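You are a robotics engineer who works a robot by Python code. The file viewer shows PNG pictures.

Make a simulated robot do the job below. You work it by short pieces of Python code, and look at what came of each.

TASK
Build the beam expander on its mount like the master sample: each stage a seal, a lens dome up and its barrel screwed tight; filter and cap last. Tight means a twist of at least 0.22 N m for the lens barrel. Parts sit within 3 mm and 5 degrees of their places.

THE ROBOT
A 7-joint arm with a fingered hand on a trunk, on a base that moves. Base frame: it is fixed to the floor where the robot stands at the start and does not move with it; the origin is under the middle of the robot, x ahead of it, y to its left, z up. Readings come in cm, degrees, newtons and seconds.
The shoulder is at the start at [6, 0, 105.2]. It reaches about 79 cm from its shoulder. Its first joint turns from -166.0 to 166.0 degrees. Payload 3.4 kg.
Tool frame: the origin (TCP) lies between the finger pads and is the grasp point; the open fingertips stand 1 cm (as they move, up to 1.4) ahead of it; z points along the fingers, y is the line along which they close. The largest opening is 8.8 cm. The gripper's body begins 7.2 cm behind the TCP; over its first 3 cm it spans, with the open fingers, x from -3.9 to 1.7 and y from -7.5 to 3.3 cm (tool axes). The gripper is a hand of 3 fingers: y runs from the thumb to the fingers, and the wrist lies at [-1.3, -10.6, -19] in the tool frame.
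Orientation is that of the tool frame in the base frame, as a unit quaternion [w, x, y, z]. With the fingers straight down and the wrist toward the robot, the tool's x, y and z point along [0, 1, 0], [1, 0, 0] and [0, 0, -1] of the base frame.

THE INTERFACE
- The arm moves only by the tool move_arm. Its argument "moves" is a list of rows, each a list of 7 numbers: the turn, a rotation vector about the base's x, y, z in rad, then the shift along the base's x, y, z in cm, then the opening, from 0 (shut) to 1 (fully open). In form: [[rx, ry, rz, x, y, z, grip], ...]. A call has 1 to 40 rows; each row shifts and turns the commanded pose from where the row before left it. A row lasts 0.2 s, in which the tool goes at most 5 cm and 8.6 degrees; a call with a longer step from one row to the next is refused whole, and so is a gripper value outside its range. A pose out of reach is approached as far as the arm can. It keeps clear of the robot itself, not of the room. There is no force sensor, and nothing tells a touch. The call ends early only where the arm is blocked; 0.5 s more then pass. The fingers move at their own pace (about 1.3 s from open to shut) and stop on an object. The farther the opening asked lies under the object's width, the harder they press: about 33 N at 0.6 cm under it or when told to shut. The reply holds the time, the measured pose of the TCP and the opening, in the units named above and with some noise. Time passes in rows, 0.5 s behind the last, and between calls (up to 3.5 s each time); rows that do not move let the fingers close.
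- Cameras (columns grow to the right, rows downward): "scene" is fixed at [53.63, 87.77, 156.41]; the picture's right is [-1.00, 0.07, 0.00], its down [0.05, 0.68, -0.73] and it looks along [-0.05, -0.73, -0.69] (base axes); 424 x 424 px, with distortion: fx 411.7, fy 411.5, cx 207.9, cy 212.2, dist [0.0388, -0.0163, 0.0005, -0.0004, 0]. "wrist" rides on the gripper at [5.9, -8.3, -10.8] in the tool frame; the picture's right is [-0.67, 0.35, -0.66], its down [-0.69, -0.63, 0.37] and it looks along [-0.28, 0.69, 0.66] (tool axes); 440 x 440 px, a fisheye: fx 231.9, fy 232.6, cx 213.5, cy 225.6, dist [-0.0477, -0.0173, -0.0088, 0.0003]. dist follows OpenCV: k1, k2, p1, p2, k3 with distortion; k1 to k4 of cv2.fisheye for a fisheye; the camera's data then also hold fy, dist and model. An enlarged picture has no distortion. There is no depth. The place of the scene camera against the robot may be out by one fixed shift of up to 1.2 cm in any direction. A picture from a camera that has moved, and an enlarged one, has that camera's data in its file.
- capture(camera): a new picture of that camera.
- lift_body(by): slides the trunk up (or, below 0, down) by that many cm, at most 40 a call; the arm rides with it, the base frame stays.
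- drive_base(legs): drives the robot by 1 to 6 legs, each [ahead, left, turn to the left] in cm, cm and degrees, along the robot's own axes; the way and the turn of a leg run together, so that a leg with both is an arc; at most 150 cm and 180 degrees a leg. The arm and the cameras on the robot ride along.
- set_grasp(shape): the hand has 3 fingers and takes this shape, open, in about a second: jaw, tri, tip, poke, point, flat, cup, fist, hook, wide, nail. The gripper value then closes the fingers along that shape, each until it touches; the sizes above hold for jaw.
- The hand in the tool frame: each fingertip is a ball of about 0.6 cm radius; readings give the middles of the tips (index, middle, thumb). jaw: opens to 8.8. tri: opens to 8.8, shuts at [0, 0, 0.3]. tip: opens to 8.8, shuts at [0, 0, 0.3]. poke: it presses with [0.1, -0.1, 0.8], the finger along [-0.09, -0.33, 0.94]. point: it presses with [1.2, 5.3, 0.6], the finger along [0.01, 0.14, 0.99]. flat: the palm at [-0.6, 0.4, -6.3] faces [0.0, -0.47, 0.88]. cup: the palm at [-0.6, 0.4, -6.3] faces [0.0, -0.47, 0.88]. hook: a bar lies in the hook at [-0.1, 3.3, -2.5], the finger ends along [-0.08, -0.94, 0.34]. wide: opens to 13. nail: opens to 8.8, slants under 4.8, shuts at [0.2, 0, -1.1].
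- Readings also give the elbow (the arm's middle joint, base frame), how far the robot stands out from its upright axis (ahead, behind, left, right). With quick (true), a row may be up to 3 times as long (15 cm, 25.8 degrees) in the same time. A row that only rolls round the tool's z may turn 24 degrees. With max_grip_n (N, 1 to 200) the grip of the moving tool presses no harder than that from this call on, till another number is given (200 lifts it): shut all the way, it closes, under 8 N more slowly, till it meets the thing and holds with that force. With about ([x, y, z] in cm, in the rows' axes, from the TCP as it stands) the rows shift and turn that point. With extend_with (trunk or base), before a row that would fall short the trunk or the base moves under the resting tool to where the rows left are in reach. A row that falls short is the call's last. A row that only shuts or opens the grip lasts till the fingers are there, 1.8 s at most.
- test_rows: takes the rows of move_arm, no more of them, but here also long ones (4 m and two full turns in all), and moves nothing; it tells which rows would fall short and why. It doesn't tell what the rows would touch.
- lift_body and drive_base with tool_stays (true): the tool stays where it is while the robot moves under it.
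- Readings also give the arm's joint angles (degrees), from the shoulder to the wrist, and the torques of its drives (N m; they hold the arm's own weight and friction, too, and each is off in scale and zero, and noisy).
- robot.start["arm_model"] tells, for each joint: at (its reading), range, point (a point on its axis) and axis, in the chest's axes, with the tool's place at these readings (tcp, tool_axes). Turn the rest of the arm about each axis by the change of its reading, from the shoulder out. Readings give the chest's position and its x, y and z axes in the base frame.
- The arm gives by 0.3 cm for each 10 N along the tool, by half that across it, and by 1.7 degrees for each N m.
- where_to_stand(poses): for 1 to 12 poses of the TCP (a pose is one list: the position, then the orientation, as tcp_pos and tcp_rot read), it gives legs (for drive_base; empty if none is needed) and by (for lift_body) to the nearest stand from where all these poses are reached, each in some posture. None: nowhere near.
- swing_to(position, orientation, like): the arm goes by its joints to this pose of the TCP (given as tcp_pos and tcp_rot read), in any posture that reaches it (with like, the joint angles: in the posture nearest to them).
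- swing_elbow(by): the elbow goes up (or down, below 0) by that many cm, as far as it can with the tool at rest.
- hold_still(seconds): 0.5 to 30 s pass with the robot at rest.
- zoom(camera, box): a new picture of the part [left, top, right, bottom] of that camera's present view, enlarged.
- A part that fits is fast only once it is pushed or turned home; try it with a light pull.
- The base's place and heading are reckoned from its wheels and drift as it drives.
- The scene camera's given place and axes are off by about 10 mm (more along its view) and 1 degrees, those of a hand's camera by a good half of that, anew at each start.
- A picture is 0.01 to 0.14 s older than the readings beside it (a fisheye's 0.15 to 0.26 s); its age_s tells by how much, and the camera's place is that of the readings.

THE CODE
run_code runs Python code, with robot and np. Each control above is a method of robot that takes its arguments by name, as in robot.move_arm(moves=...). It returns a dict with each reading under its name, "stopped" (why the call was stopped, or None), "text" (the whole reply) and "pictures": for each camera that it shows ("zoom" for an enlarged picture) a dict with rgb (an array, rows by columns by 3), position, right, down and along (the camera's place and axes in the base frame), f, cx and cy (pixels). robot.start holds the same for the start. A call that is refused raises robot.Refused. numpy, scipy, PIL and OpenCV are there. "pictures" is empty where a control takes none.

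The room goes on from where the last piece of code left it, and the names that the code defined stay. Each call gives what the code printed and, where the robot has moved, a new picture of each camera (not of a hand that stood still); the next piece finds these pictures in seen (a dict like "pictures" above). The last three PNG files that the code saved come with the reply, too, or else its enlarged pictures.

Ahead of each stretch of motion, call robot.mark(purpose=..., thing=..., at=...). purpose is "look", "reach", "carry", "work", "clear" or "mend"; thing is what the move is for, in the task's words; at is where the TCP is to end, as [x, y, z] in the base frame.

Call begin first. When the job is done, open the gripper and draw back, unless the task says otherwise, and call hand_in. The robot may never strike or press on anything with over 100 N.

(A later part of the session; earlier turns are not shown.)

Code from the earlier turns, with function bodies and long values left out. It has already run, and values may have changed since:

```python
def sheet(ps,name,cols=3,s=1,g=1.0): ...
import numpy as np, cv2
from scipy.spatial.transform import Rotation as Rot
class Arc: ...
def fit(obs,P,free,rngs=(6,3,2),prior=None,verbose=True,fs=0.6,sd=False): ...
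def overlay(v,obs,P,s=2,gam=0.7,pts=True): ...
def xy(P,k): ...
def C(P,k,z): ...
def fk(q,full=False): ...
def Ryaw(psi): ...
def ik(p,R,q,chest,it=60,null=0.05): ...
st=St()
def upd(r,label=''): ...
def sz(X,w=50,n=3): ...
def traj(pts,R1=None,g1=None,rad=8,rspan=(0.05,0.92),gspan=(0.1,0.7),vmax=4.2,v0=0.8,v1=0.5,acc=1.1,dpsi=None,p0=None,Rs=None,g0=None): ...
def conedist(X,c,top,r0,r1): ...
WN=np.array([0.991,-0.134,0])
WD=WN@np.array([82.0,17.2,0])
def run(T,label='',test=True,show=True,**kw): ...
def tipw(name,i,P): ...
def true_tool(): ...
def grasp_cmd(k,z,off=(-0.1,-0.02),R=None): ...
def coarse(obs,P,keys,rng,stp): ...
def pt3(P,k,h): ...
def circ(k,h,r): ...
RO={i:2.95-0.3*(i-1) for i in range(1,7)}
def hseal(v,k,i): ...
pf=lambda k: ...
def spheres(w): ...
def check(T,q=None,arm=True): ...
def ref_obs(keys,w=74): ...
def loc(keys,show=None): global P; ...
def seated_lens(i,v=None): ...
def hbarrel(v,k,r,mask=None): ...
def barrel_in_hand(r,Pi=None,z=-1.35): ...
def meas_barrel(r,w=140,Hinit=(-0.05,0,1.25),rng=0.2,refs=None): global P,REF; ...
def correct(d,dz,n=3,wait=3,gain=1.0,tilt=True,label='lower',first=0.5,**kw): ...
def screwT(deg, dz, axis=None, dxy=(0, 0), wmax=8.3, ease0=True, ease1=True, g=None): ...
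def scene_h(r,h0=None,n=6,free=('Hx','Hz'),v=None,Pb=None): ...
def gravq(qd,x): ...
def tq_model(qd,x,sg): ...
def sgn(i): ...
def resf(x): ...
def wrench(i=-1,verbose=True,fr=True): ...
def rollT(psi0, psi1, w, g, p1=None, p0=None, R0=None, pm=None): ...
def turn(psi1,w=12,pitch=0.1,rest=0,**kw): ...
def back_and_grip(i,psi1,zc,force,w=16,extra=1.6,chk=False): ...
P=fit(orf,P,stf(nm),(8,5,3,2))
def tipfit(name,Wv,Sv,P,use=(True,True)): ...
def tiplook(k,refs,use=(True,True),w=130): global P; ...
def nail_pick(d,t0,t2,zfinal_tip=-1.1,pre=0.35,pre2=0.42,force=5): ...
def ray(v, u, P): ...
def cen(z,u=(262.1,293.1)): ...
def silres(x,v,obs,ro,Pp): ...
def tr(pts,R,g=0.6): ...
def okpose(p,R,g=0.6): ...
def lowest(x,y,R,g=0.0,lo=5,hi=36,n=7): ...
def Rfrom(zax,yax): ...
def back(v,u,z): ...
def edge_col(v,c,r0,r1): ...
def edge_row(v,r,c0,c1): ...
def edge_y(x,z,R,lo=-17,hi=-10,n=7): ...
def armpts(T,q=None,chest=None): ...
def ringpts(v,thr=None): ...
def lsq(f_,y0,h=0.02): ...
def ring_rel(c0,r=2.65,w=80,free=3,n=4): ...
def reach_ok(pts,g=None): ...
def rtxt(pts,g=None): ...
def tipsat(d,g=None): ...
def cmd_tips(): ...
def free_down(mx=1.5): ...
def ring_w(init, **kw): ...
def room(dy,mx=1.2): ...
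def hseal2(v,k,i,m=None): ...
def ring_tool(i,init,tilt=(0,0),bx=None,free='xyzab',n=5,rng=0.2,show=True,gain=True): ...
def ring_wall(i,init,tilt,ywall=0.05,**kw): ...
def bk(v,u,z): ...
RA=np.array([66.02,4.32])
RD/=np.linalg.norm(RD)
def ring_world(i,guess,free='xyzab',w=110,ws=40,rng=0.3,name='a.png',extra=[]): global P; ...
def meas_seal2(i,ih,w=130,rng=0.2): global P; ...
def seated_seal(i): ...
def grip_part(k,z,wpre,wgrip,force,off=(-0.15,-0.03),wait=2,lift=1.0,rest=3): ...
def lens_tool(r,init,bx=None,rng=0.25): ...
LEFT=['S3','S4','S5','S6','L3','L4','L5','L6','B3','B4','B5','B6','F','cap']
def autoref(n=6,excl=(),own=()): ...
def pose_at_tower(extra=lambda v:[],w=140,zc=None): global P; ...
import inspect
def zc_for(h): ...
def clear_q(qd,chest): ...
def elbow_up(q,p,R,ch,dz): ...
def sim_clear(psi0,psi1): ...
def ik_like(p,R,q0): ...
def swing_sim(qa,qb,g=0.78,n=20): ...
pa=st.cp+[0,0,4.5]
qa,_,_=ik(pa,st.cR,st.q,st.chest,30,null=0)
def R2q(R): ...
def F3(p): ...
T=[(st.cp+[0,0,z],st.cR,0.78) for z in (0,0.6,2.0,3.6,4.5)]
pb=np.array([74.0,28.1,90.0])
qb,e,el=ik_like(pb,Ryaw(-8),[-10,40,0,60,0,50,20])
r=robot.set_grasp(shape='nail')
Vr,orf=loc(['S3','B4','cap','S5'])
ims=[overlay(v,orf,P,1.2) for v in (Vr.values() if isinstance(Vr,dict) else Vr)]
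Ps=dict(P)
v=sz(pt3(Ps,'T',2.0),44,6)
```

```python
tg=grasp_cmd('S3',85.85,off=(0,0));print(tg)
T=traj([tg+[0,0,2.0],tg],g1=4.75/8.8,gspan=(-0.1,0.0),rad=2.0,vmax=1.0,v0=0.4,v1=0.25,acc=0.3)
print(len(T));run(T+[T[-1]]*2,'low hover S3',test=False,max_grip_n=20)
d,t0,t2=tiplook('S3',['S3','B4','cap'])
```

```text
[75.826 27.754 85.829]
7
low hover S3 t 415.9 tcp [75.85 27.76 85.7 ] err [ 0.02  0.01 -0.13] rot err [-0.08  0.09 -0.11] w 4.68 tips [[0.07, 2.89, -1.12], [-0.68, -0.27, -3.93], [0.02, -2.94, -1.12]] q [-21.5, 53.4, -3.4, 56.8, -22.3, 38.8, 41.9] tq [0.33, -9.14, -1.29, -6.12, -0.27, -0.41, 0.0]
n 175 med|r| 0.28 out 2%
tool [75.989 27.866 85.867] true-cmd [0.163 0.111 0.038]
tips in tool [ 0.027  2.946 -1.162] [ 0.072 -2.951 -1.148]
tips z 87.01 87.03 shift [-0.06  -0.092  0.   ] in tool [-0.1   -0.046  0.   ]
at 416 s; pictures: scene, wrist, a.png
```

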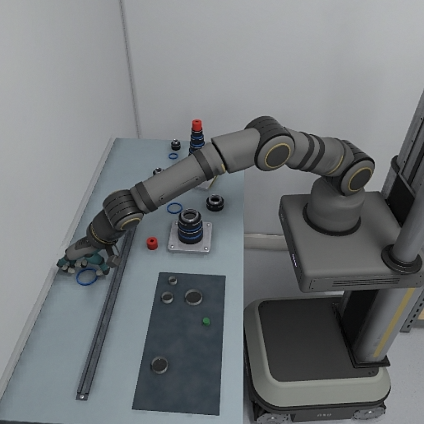

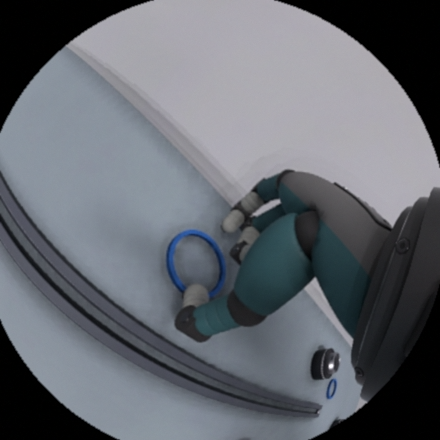

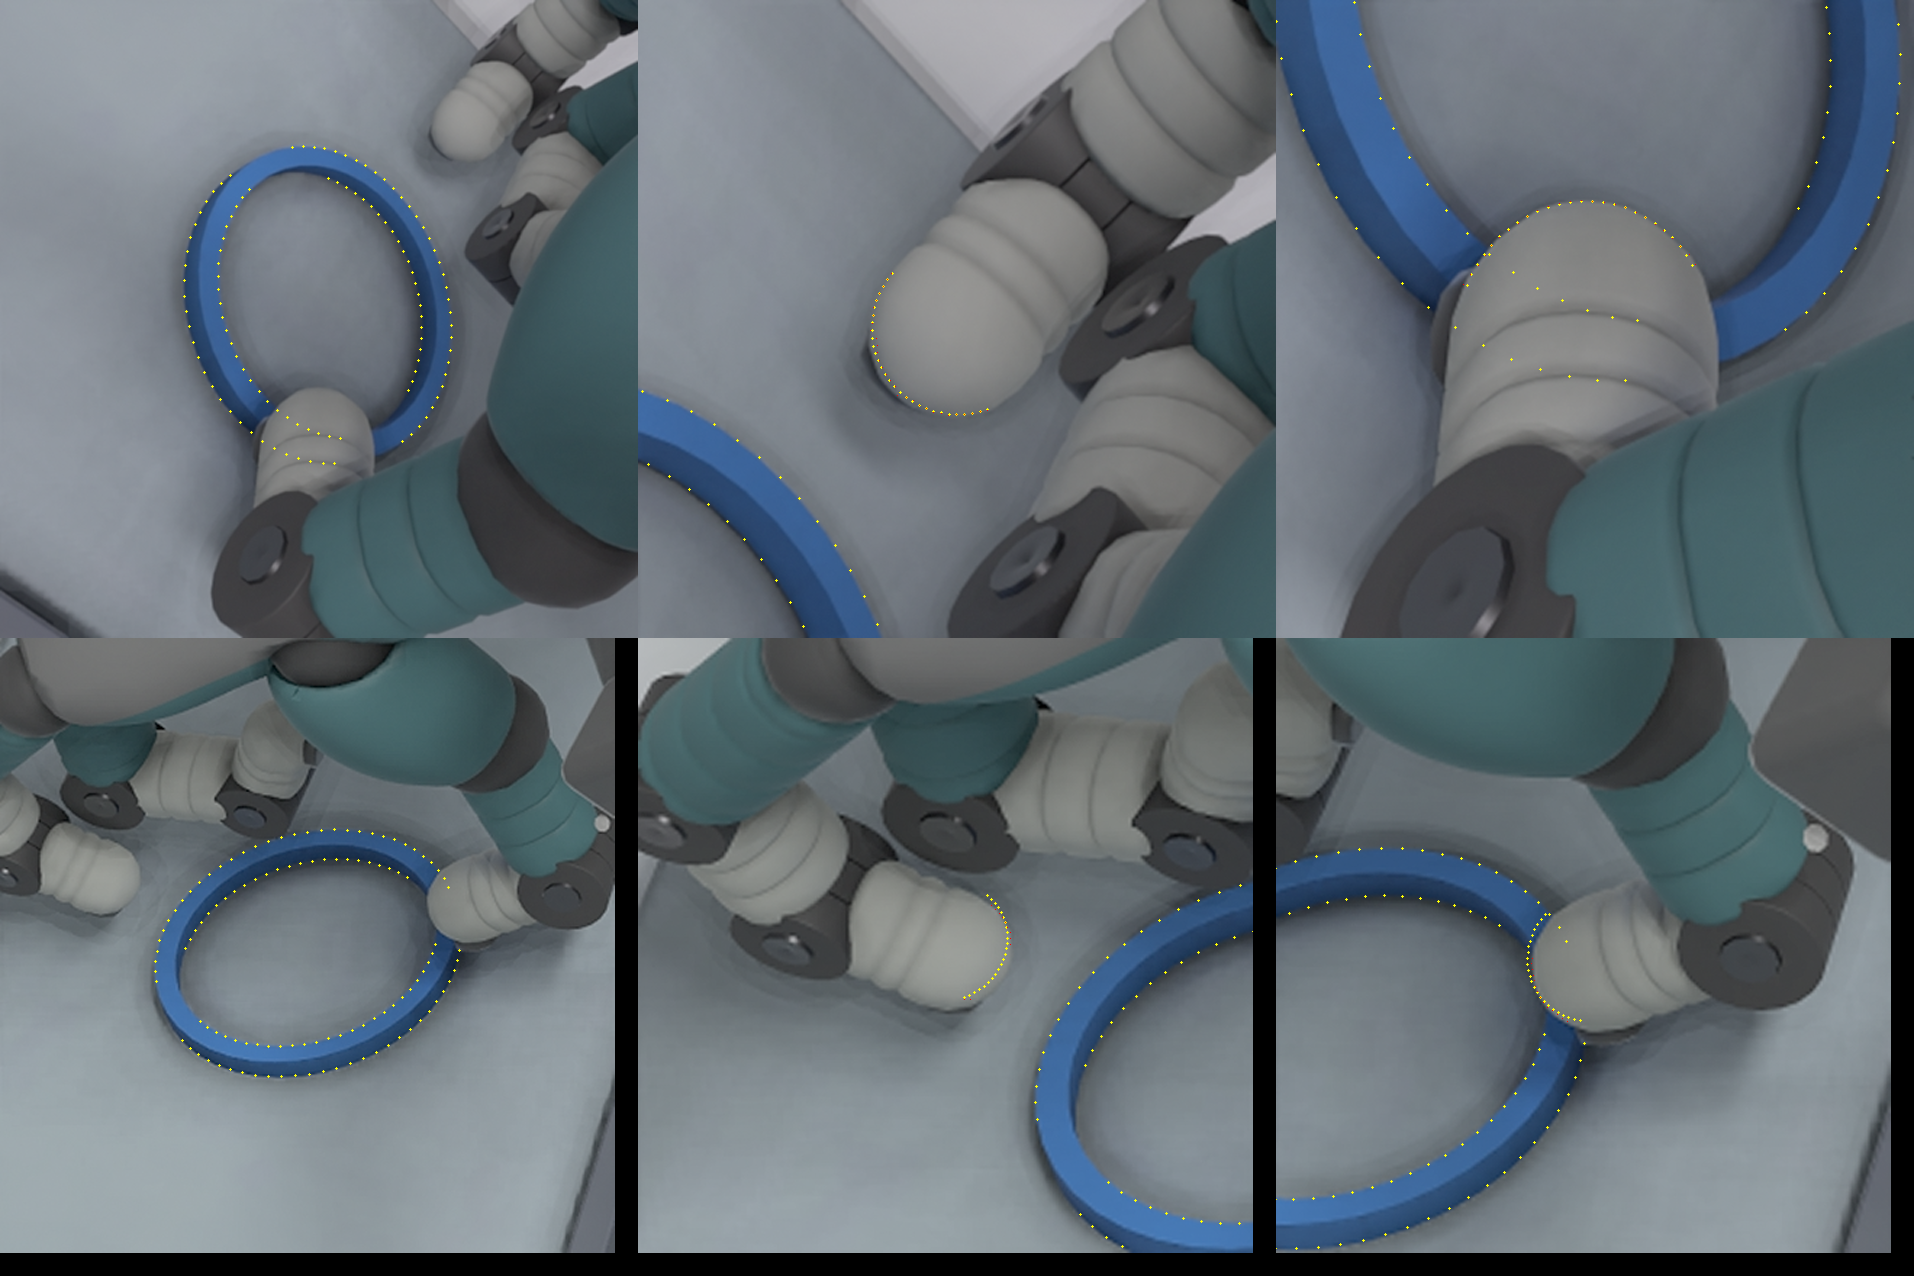

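```python
def nail_pick2(d,t0,t2,wgrip,zfinal_tip=-1.1,pre=0.35,pre2=0.42,force=5,lift=1.9):
    pT,RT=true_tool();ez=pT[2]-st.cp[2]
    drop=(t0[2]+t2[2])/2-0.73-P['zt']
    tg=st.cp+d;tg[2]=st.cp[2]-drop-pre
    zf=P['zt']+0.73+zfinal_tip-ez-pre2;zf=min(zf,tg[2]-0.05);g=wgrip/8.8
    print('cmd z',tg[2].round(2),round(zf,2))
    T=traj([tg+[0,0,0.75],tg],rad=0.6,vmax=0.7,v0=0.3,v1=0.2,acc=0.3)
    T+=[(tg+[0,0,(zf-tg[2])*k],st.cR,g) for k in (0.23,0.45,0.68,0.86,1,1,1)]
    run(T,'nails down, close',test=False,max_grip_n=force);wrench()
    T=[(st.cp+[0,0,z*lift],st.cR,g) for z in (0.14,0.42,0.75,0.95,1,1)]
    run(T,'lift',test=False)
nail_pick2(d,t0,t2,3.55)
st.held=2.35
c0=ring_tool(3,(0.03,0,-0.1),n=2,bx=[155,185,265,295])
```

```text
cmd z 84.25 84.2
nails down, close t 418.5 tcp [75.8  27.69 84.4 ] err [0.03 0.03 0.2 ] rot err [ 0.01  0.16 -0.03] w 4.22 tips [[0.04, 2.67, -1.07], [-0.74, -0.39, -4.69], [0.08, -2.72, -1.24]] q [-21.8, 53.9, -4.1, 58.5, -22.6, 36.6, 42.9] tq [0.77, -6.6, -0.99, -3.57, -0.03, 0.24, -0.13]
139 nails down, close excess [ 0.44  3.09  0.33  1.8   0.21  0.71 -0.12] F [-1.8 -0.6 -4. ] M [0.028 0.047 0.058] sd [0.55 0.33 0.41 0.07 0.08 0.06]
lift t 419.8 tcp [75.73 27.74 86.1 ] err [-0.04  0.08  0.  ] rot err [ 0.01  0.16 -0.11] w 4.12 tips [[0.09, 2.71, -1.04], [-0.74, -0.39, -4.69], [0.0, -2.71, -1.1]] q [-21.5, 52.6, -3.5, 57.6, -22.2, 38.8, 41.8] tq [0.28, -9.49, -1.03, -6.16, -0.23, -0.29, -0.05]
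ring bottom centre in tool [ 0.073  0.026 -0.347] tilt 0.93 0.83 -y wall middle [ 0.076 -2.177 -0.515] sd [0.011, 0.019, 0.023, 0.204, 0.206]
at 420 s; pictures: scene, wrist, a.png
```

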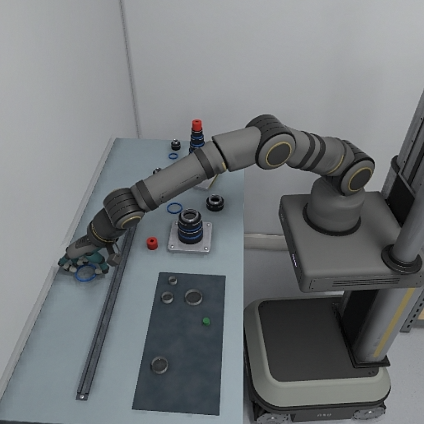

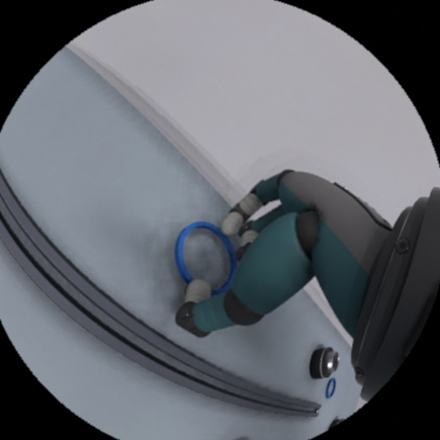

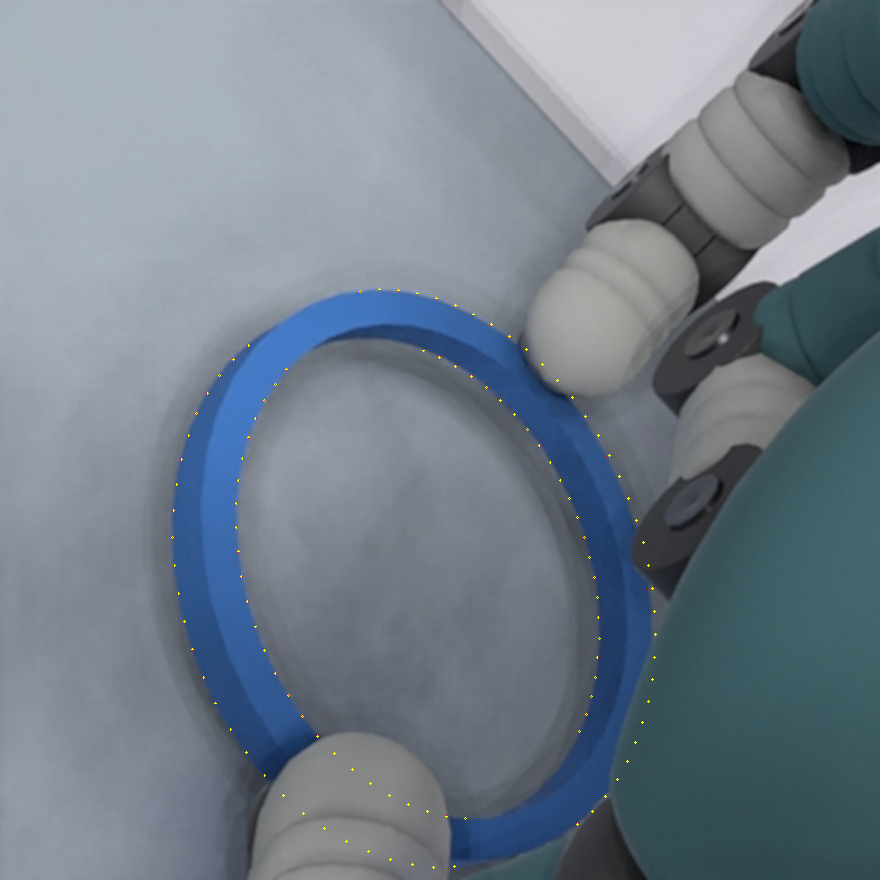

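```python
s=(26.0-RA[1])/RD[1];rp=RA+s*RD;print(rp)
robot.mark(purpose='carry',thing='seal 3',at=F3(C(P,'T',P['Tz']-0.3)))
tg=np.r_[rp-np.array([0.15,0.05]),st.cp[2]]
T=traj([tg],vmax=2.0,v0=0.4,v1=0.3,acc=0.5);print(len(T))
run(T+[T[-1]]*2,'over rail',test=False)
c1=ring_tool(3,c0,n=2,bx=[155,185,265,295])
```

```text
[68.929 26.   ]
7
over rail t 421.7 tcp [68.84 25.88 86.21] err [ 0.06 -0.07  0.11] rot err [ 0.01  0.16 -0.03] w 4.12 tips [[0.09, 2.71, -1.04], [-0.74, -0.39, -4.69], [0.0, -2.71, -1.1]] q [-27.3, 35.5, -9.2, 87.0, -26.3, 27.5, 49.6] tq [0.85, -7.88, -1.2, -5.72, -0.13, -0.24, -0.06]
ring bottom centre in tool [ 0.075  0.031 -0.339] tilt 1.05 0.84 -y wall middle [ 0.078 -2.172 -0.507] sd [0.012, 0.02, 0.024, 0.22, 0.218]
at 422 s; pictures: scene, wrist, a.png
```

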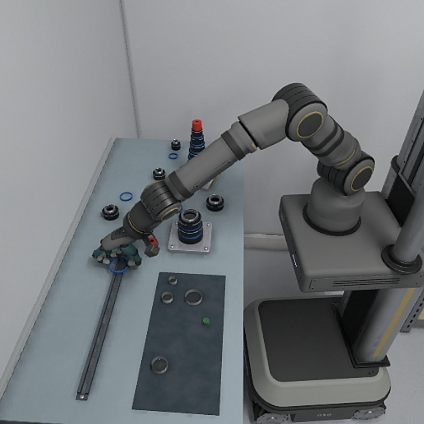

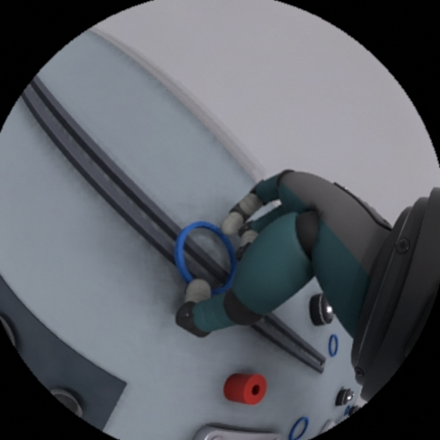

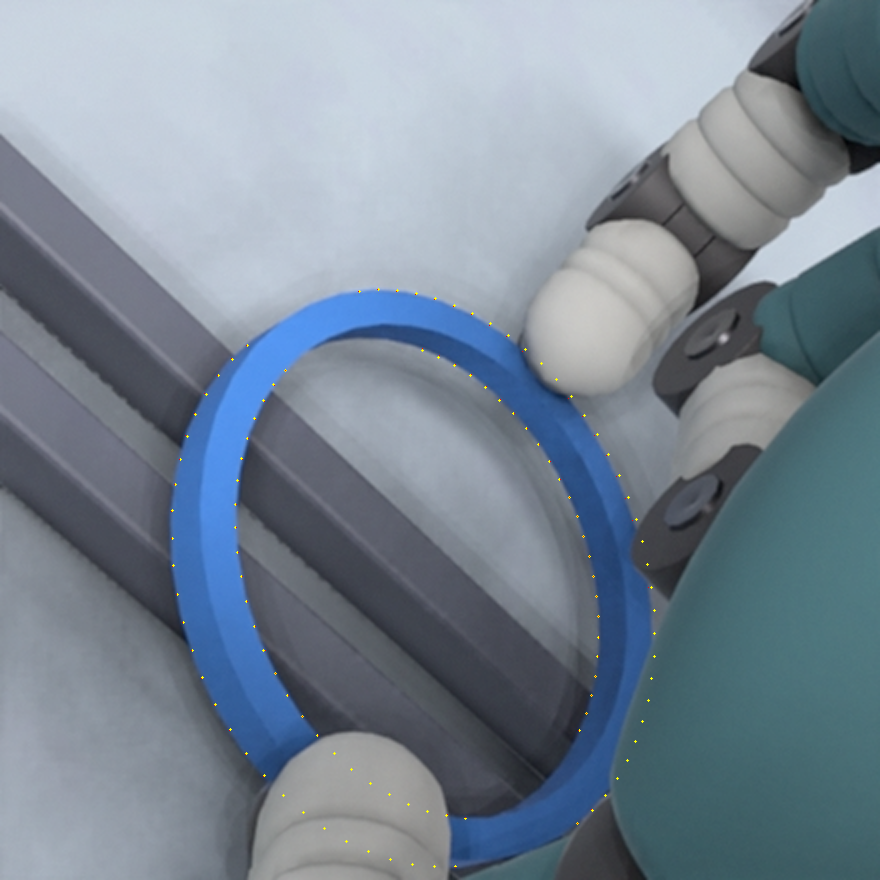

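```python
LEFT.remove('S3');REF=['L3','L5','L6','cap','B3'];st.inhand=c1
def tower_cmd(psi,h,Ee=(0.14,-0.08,-0.08)):
    R=Ryaw(psi);return pt3(P,'T',0.85+h)-R@st.inhand-np.array(Ee)
tg=tower_cmd(15,0.55);print(tg)
T=traj([st.cp+[0,0,6],tg+[6,3,3.0],tg+[0,0,2.5],tg],Ryaw(15),rad=[8,8,3.5],vmax=3.0,v0=0.4,v1=0.25,acc=0.55)
print(len(T),check(T));print([x[0].round(1).tolist() for x in T])
```

```text
[52.419 17.436 93.551]
13 ({'master': 16.3, 'tower': 0.9, 'wall': 8.8, 'reach': 46.3, 'j6': 22.2, 'elz': 119.1}, {'master': (12, 11), 'wall': (0, 5), 'tower': (8, 14)}, array([ -9.,  -9.,  -1., 131.,  12.,  22., -17.]))
[[68.8, 26.0, 86.8], [68.8, 25.9, 88.0], [68.4, 25.8, 89.6], [67.4, 25.2, 91.6], [65.5, 24.2, 93.3], [63.1, 22.9, 94.5], [60.6, 21.6, 95.5], [58.0, 20.3, 96.1], [55.7, 19.1, 96.3], [53.8, 18.1, 96.0], [52.7, 17.6, 95.1], [52.4, 17.4, 94.1], [52.4, 17.4, 93.6]]
at 422 s; pictures: none, as the robot has not moved
```

```python
run(T+[T[-1]]*3,'over tower');st.psi=15
d=meas_seal2(3,st.inhand,w=120)
```

```text
over tower t 425.0 tcp [52.55 17.69 93.5 ] err [ 0.13  0.25 -0.05] rot err [-0.16 -0.02 -0.05] w 4.08 tips [[-0.02, 2.69, -1.04], [-0.67, -0.18, -4.78], [0.07, -2.58, -1.21]] q [-9.5, -8.8, -2.1, 130.1, 11.4, 22.4, -16.9] tq [0.45, -3.19, -0.93, -5.76, -0.03, -0.41, 0.05]
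n 423 med|r| 0.12 out 3%
tool [52.549 17.565 93.548] true-cmd [ 0.129  0.129 -0.003] tilt [-0.029  0.022  0.035]
n 180 med|r| 0.40 out 6%
seal bottom from neck top [0.015 0.324 0.571] tilt 0.96 3.63 in tool [ 0.179  0.085 -0.284]
at 425 s; pictures: scene, wrist, a.png
```

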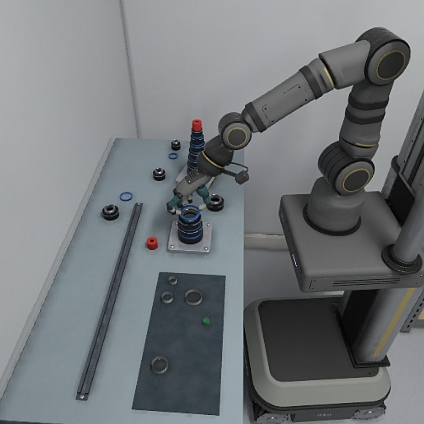

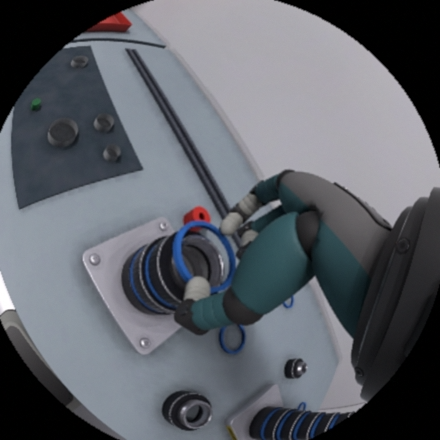

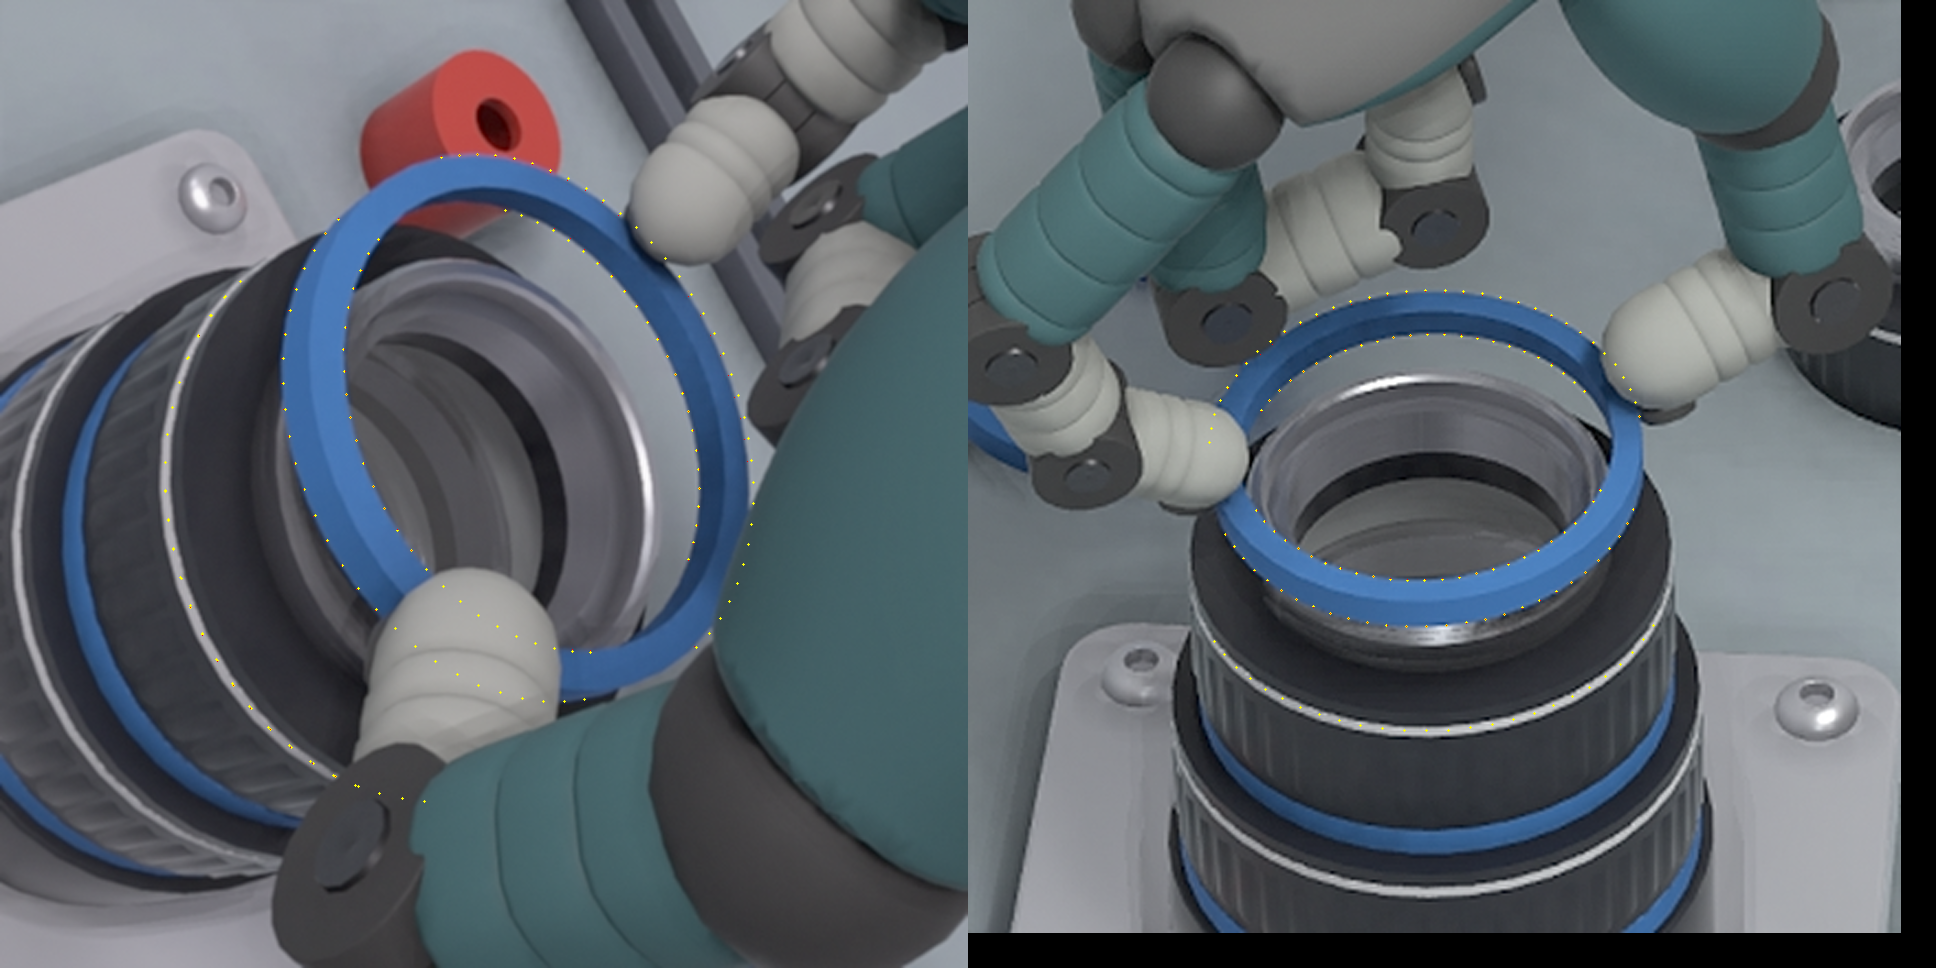

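```python
correct(d,0.17-d[2],n=2,wait=2,gain=0.7)
d=meas_seal2(3,st.inhand,w=120,rng=0.1)
```

```text
lower t 426.1 tcp [52.3  17.16 93.18] err [-0.11  0.04  0.04] rot err [-0.33 -0.02  0.04] w 4.07 tips [[-0.03, 2.65, -0.97], [-0.67, -0.18, -4.78], [0.17, -2.54, -1.06]] q [-11.7, -9.0, -6.3, 131.7, 19.5, 20.8, -25.2] tq [0.34, -2.86, -0.91, -5.84, 0.14, -0.33, -0.07]
n 418 med|r| 0.11 out 2%
tool [52.452 17.317 93.179] true-cmd [0.044 0.192 0.038] tilt [-0.134  0.017  0.016]
n 138 med|r| 0.75 out 18%
seal bottom from neck top [-0.107  0.082  0.233] tilt 0.22 1.53 in tool [ 0.204  0.07  -0.306]
at 426 s; pictures: scene, wrist, a.png
```

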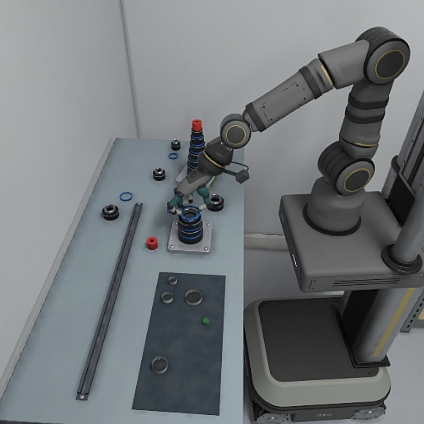

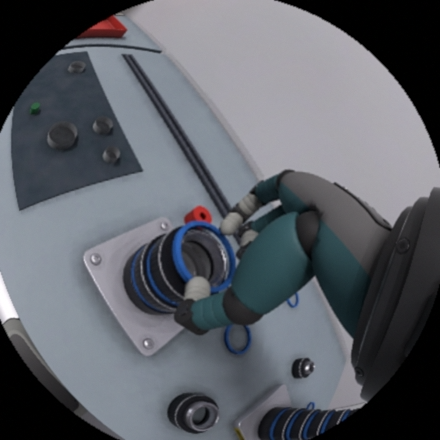

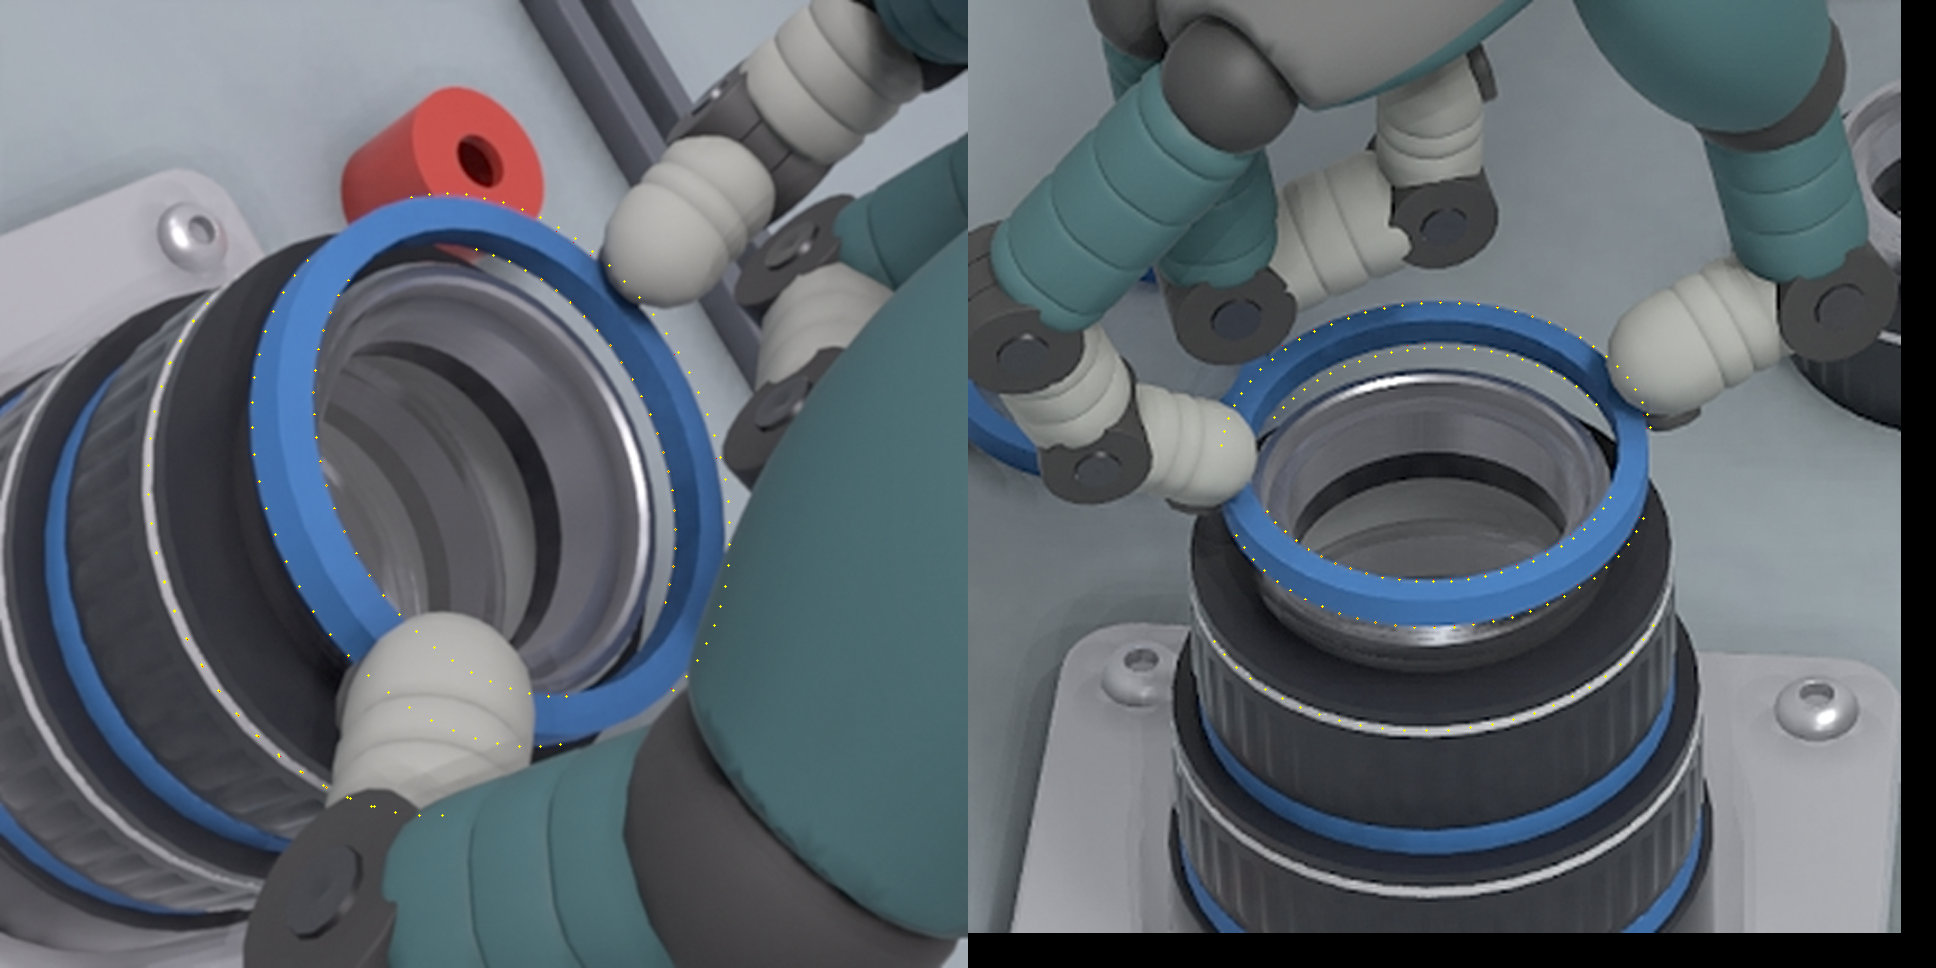

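```python
Wv,Sv,on=meas_seal2.v
oh=hseal(Sv,'H',3)+hseal(Wv,'H',3)
for k in range(2): P=fit(oh,P,pf('H'),(12,8,5,3,2),sd=True)
d=pt3(P,'H',0)-pt3(P,'T',0.85);pT,RT=true_tool();st.inhand=RT.T@(pt3(P,'H',0)-pT);print(d,P['Ha'],P['Hb'],st.inhand)
def neck_obs(v,i):
    ri=2.38-0.3*(i-1)
    return [Arc(v,circ('T',0.82,ri),125,235,1)]
sheet([overlay(v,oh+on+neck_obs(v,3),P,2.2) for v in (Wv,Sv)],'a.png',2)
```

```text
n 138 med|r| 0.74 out 18%
n 138 med|r| 0.74 out 18%
[-0.107  0.082  0.233] 0.2224349459648949 1.5264159771120092 [ 0.204  0.07  -0.306]
at 426 s; pictures: a.png
```

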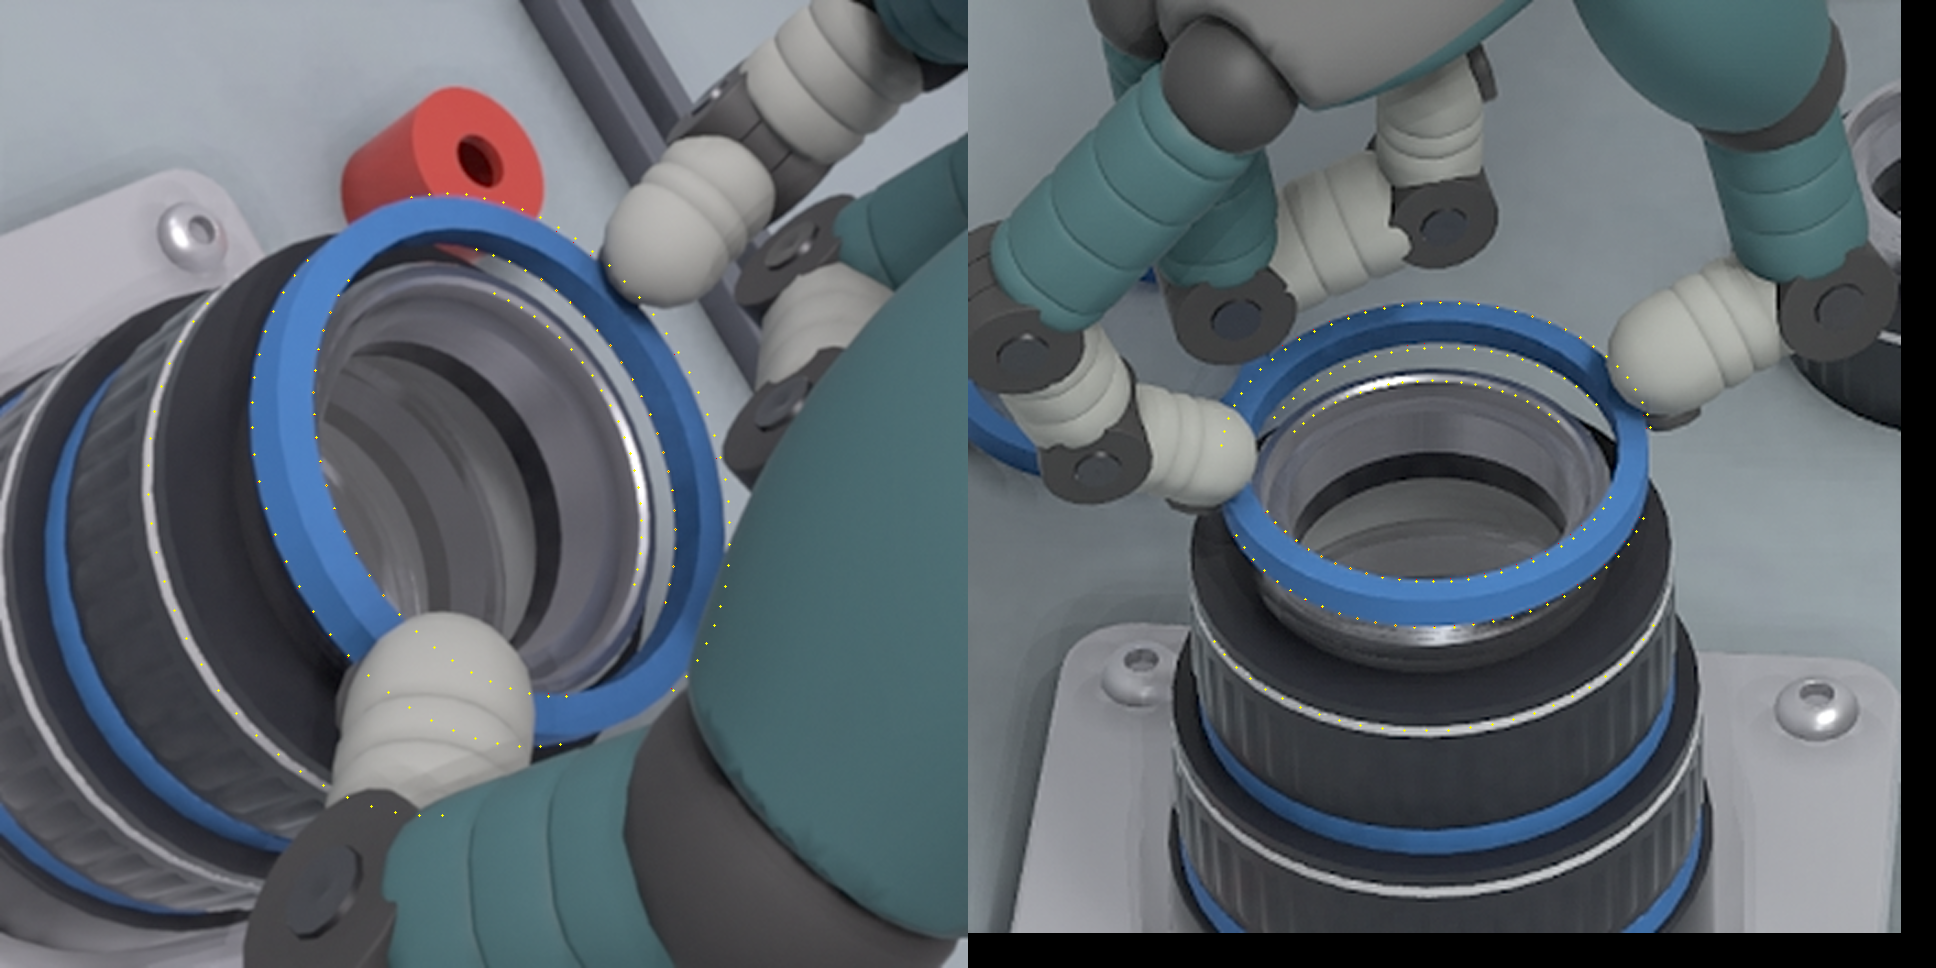

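```python
correct(d,-0.68-d[2],n=5,wait=2,gain=0.7,first=0.3)
wrench()
d=meas_seal2(3,st.inhand,w=120,rng=0.2)
```

```text
lower t 427.5 tcp [52.59 17.13 92.74] err [0.07 0.08 0.52] rot err [-0.01 -0.5   0.03] w 3.94 tips [[0.09, 2.5, -1.16], [-0.67, -0.18, -4.78], [-0.06, -2.64, -1.27]] q [-13.3, -8.6, -8.7, 132.5, 24.6, 19.4, -30.3] tq [0.26, -0.04, -0.75, 0.06, -0.4, 0.85, -0.14]
144 lower excess [-0.    3.83  0.16  4.61 -0.46  1.34 -0.13] F [-2.8 -0.3 -9.6] M [-0.023  0.002  0.024] sd [0.64 0.38 0.62 0.07 0.08 0.07]
n 404 med|r| 0.12 out 1%
tool [52.57  17.19  92.817] true-cmd [0.054 0.141 0.593] tilt [-0.029 -0.454 -0.022]
n 114 med|r| 0.78 out 17%
seal bottom from neck top [-0.159  0.364 -0.181] tilt -3.64 9.14 in tool [ 0.645  0.013 -0.227]
at 428 s; pictures: scene, wrist, a.png
```

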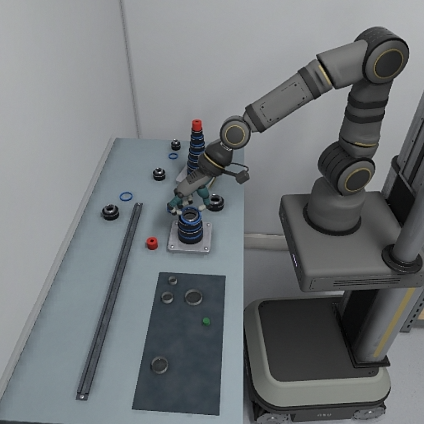

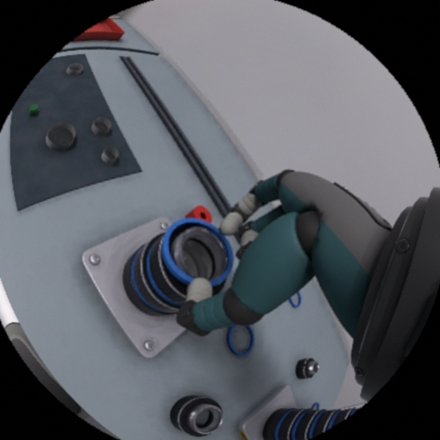

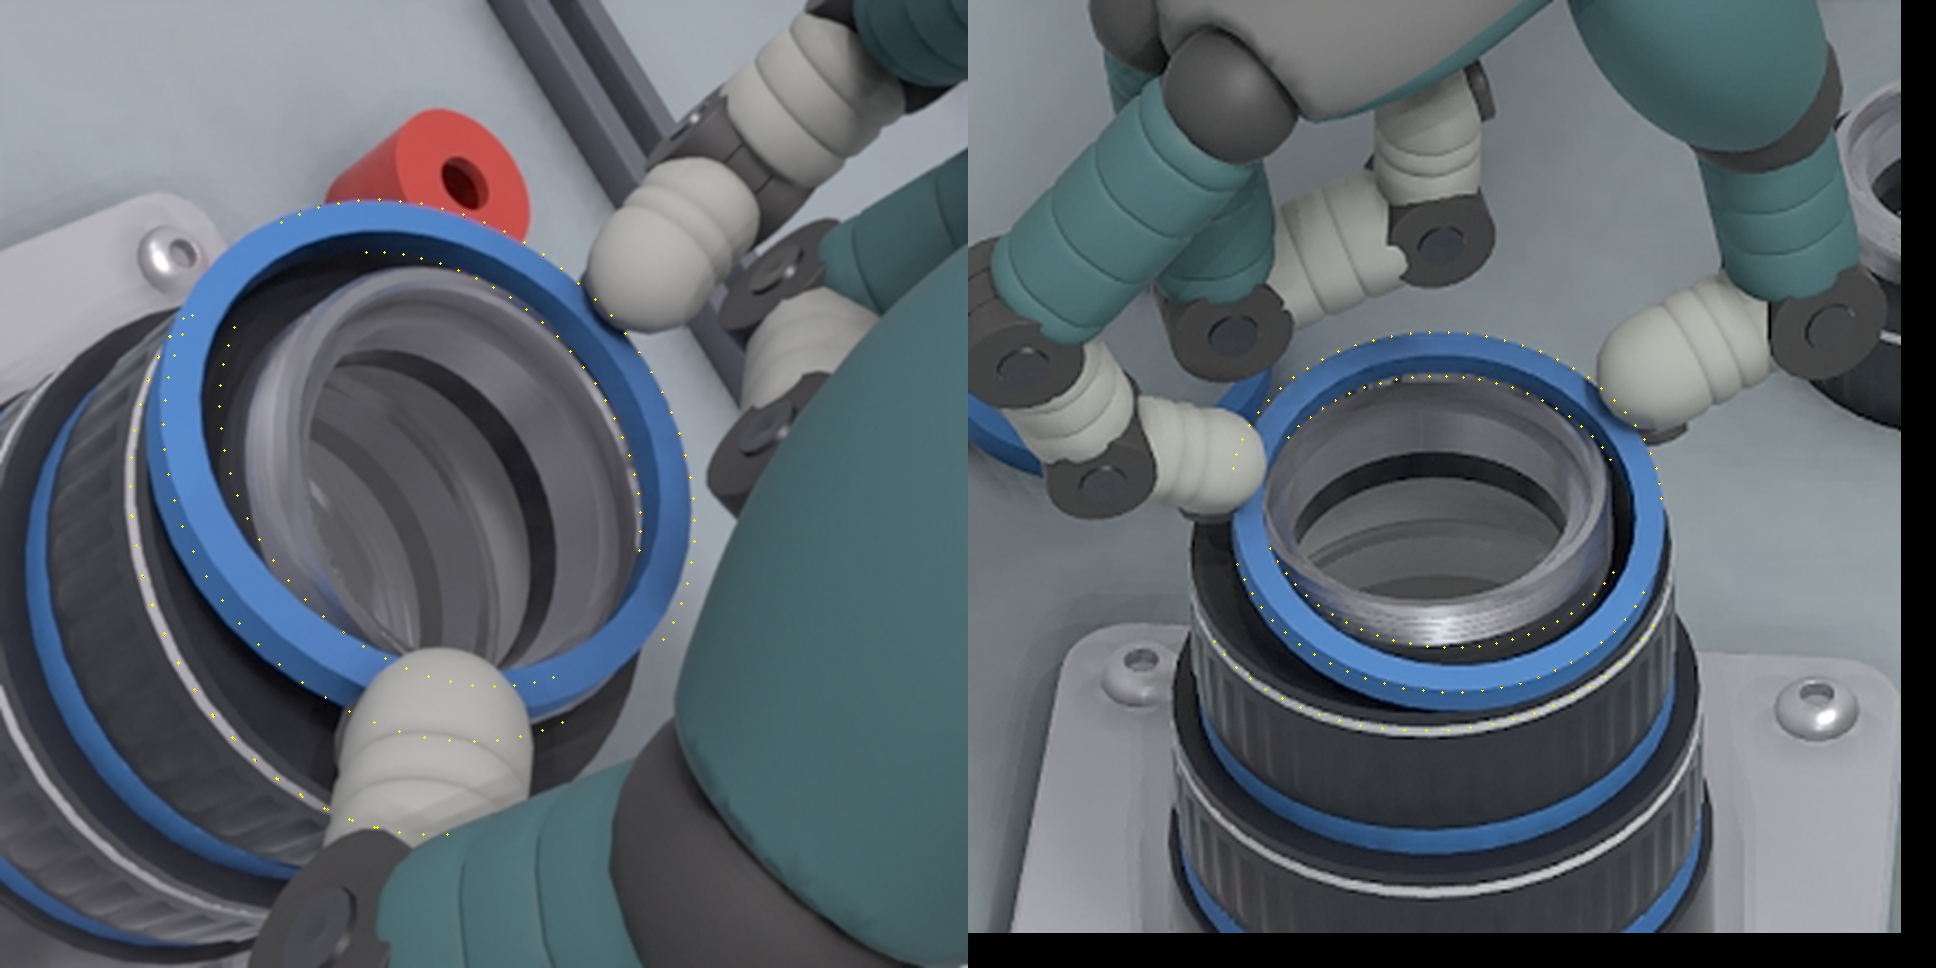

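```python
Wv,Sv,on=meas_seal2.v
oh=hseal(Sv,'H',3)+hseal(Wv,'H',3)
P.update(Hx=P['Tx']-0.22,Hy=P['Ty']+0.55,Hz=P['Tz']+0.85-0.25,Ha=-5,Hb=12)
P=coarse(oh,P,['Hx','Hy','Hz'],0.2,0.05)
for k in range(2): P=fit(oh,P,pf('H'),(12,8,5,3,2),sd=True)
d=pt3(P,'H',0)-pt3(P,'T',0.85);pT,RT=true_tool();st.inhand=RT.T@(pt3(P,'H',0)-pT);print(d,P['Ha'],P['Hb'],st.inhand)
for j in (0,2): print('tip',j,tipw(st.stop,j,P)-pt3(P,'T',0.85))
sheet([overlay(v,oh+on+neck_obs(v,3),P,2.2) for v in (Wv,Sv)],'a.png',2)
```

```text
n 178 med|r| 0.39 out 1%
n 178 med|r| 0.39 out 1%
[-0.177  0.452 -0.211] -4.769348388978071 13.95851773532073 [ 0.732  0.017 -0.192]
tip 0 [2.343 0.439 0.818]
tip 2 [-2.514 -1.043  0.75 ]
at 428 s; pictures: a.png
```

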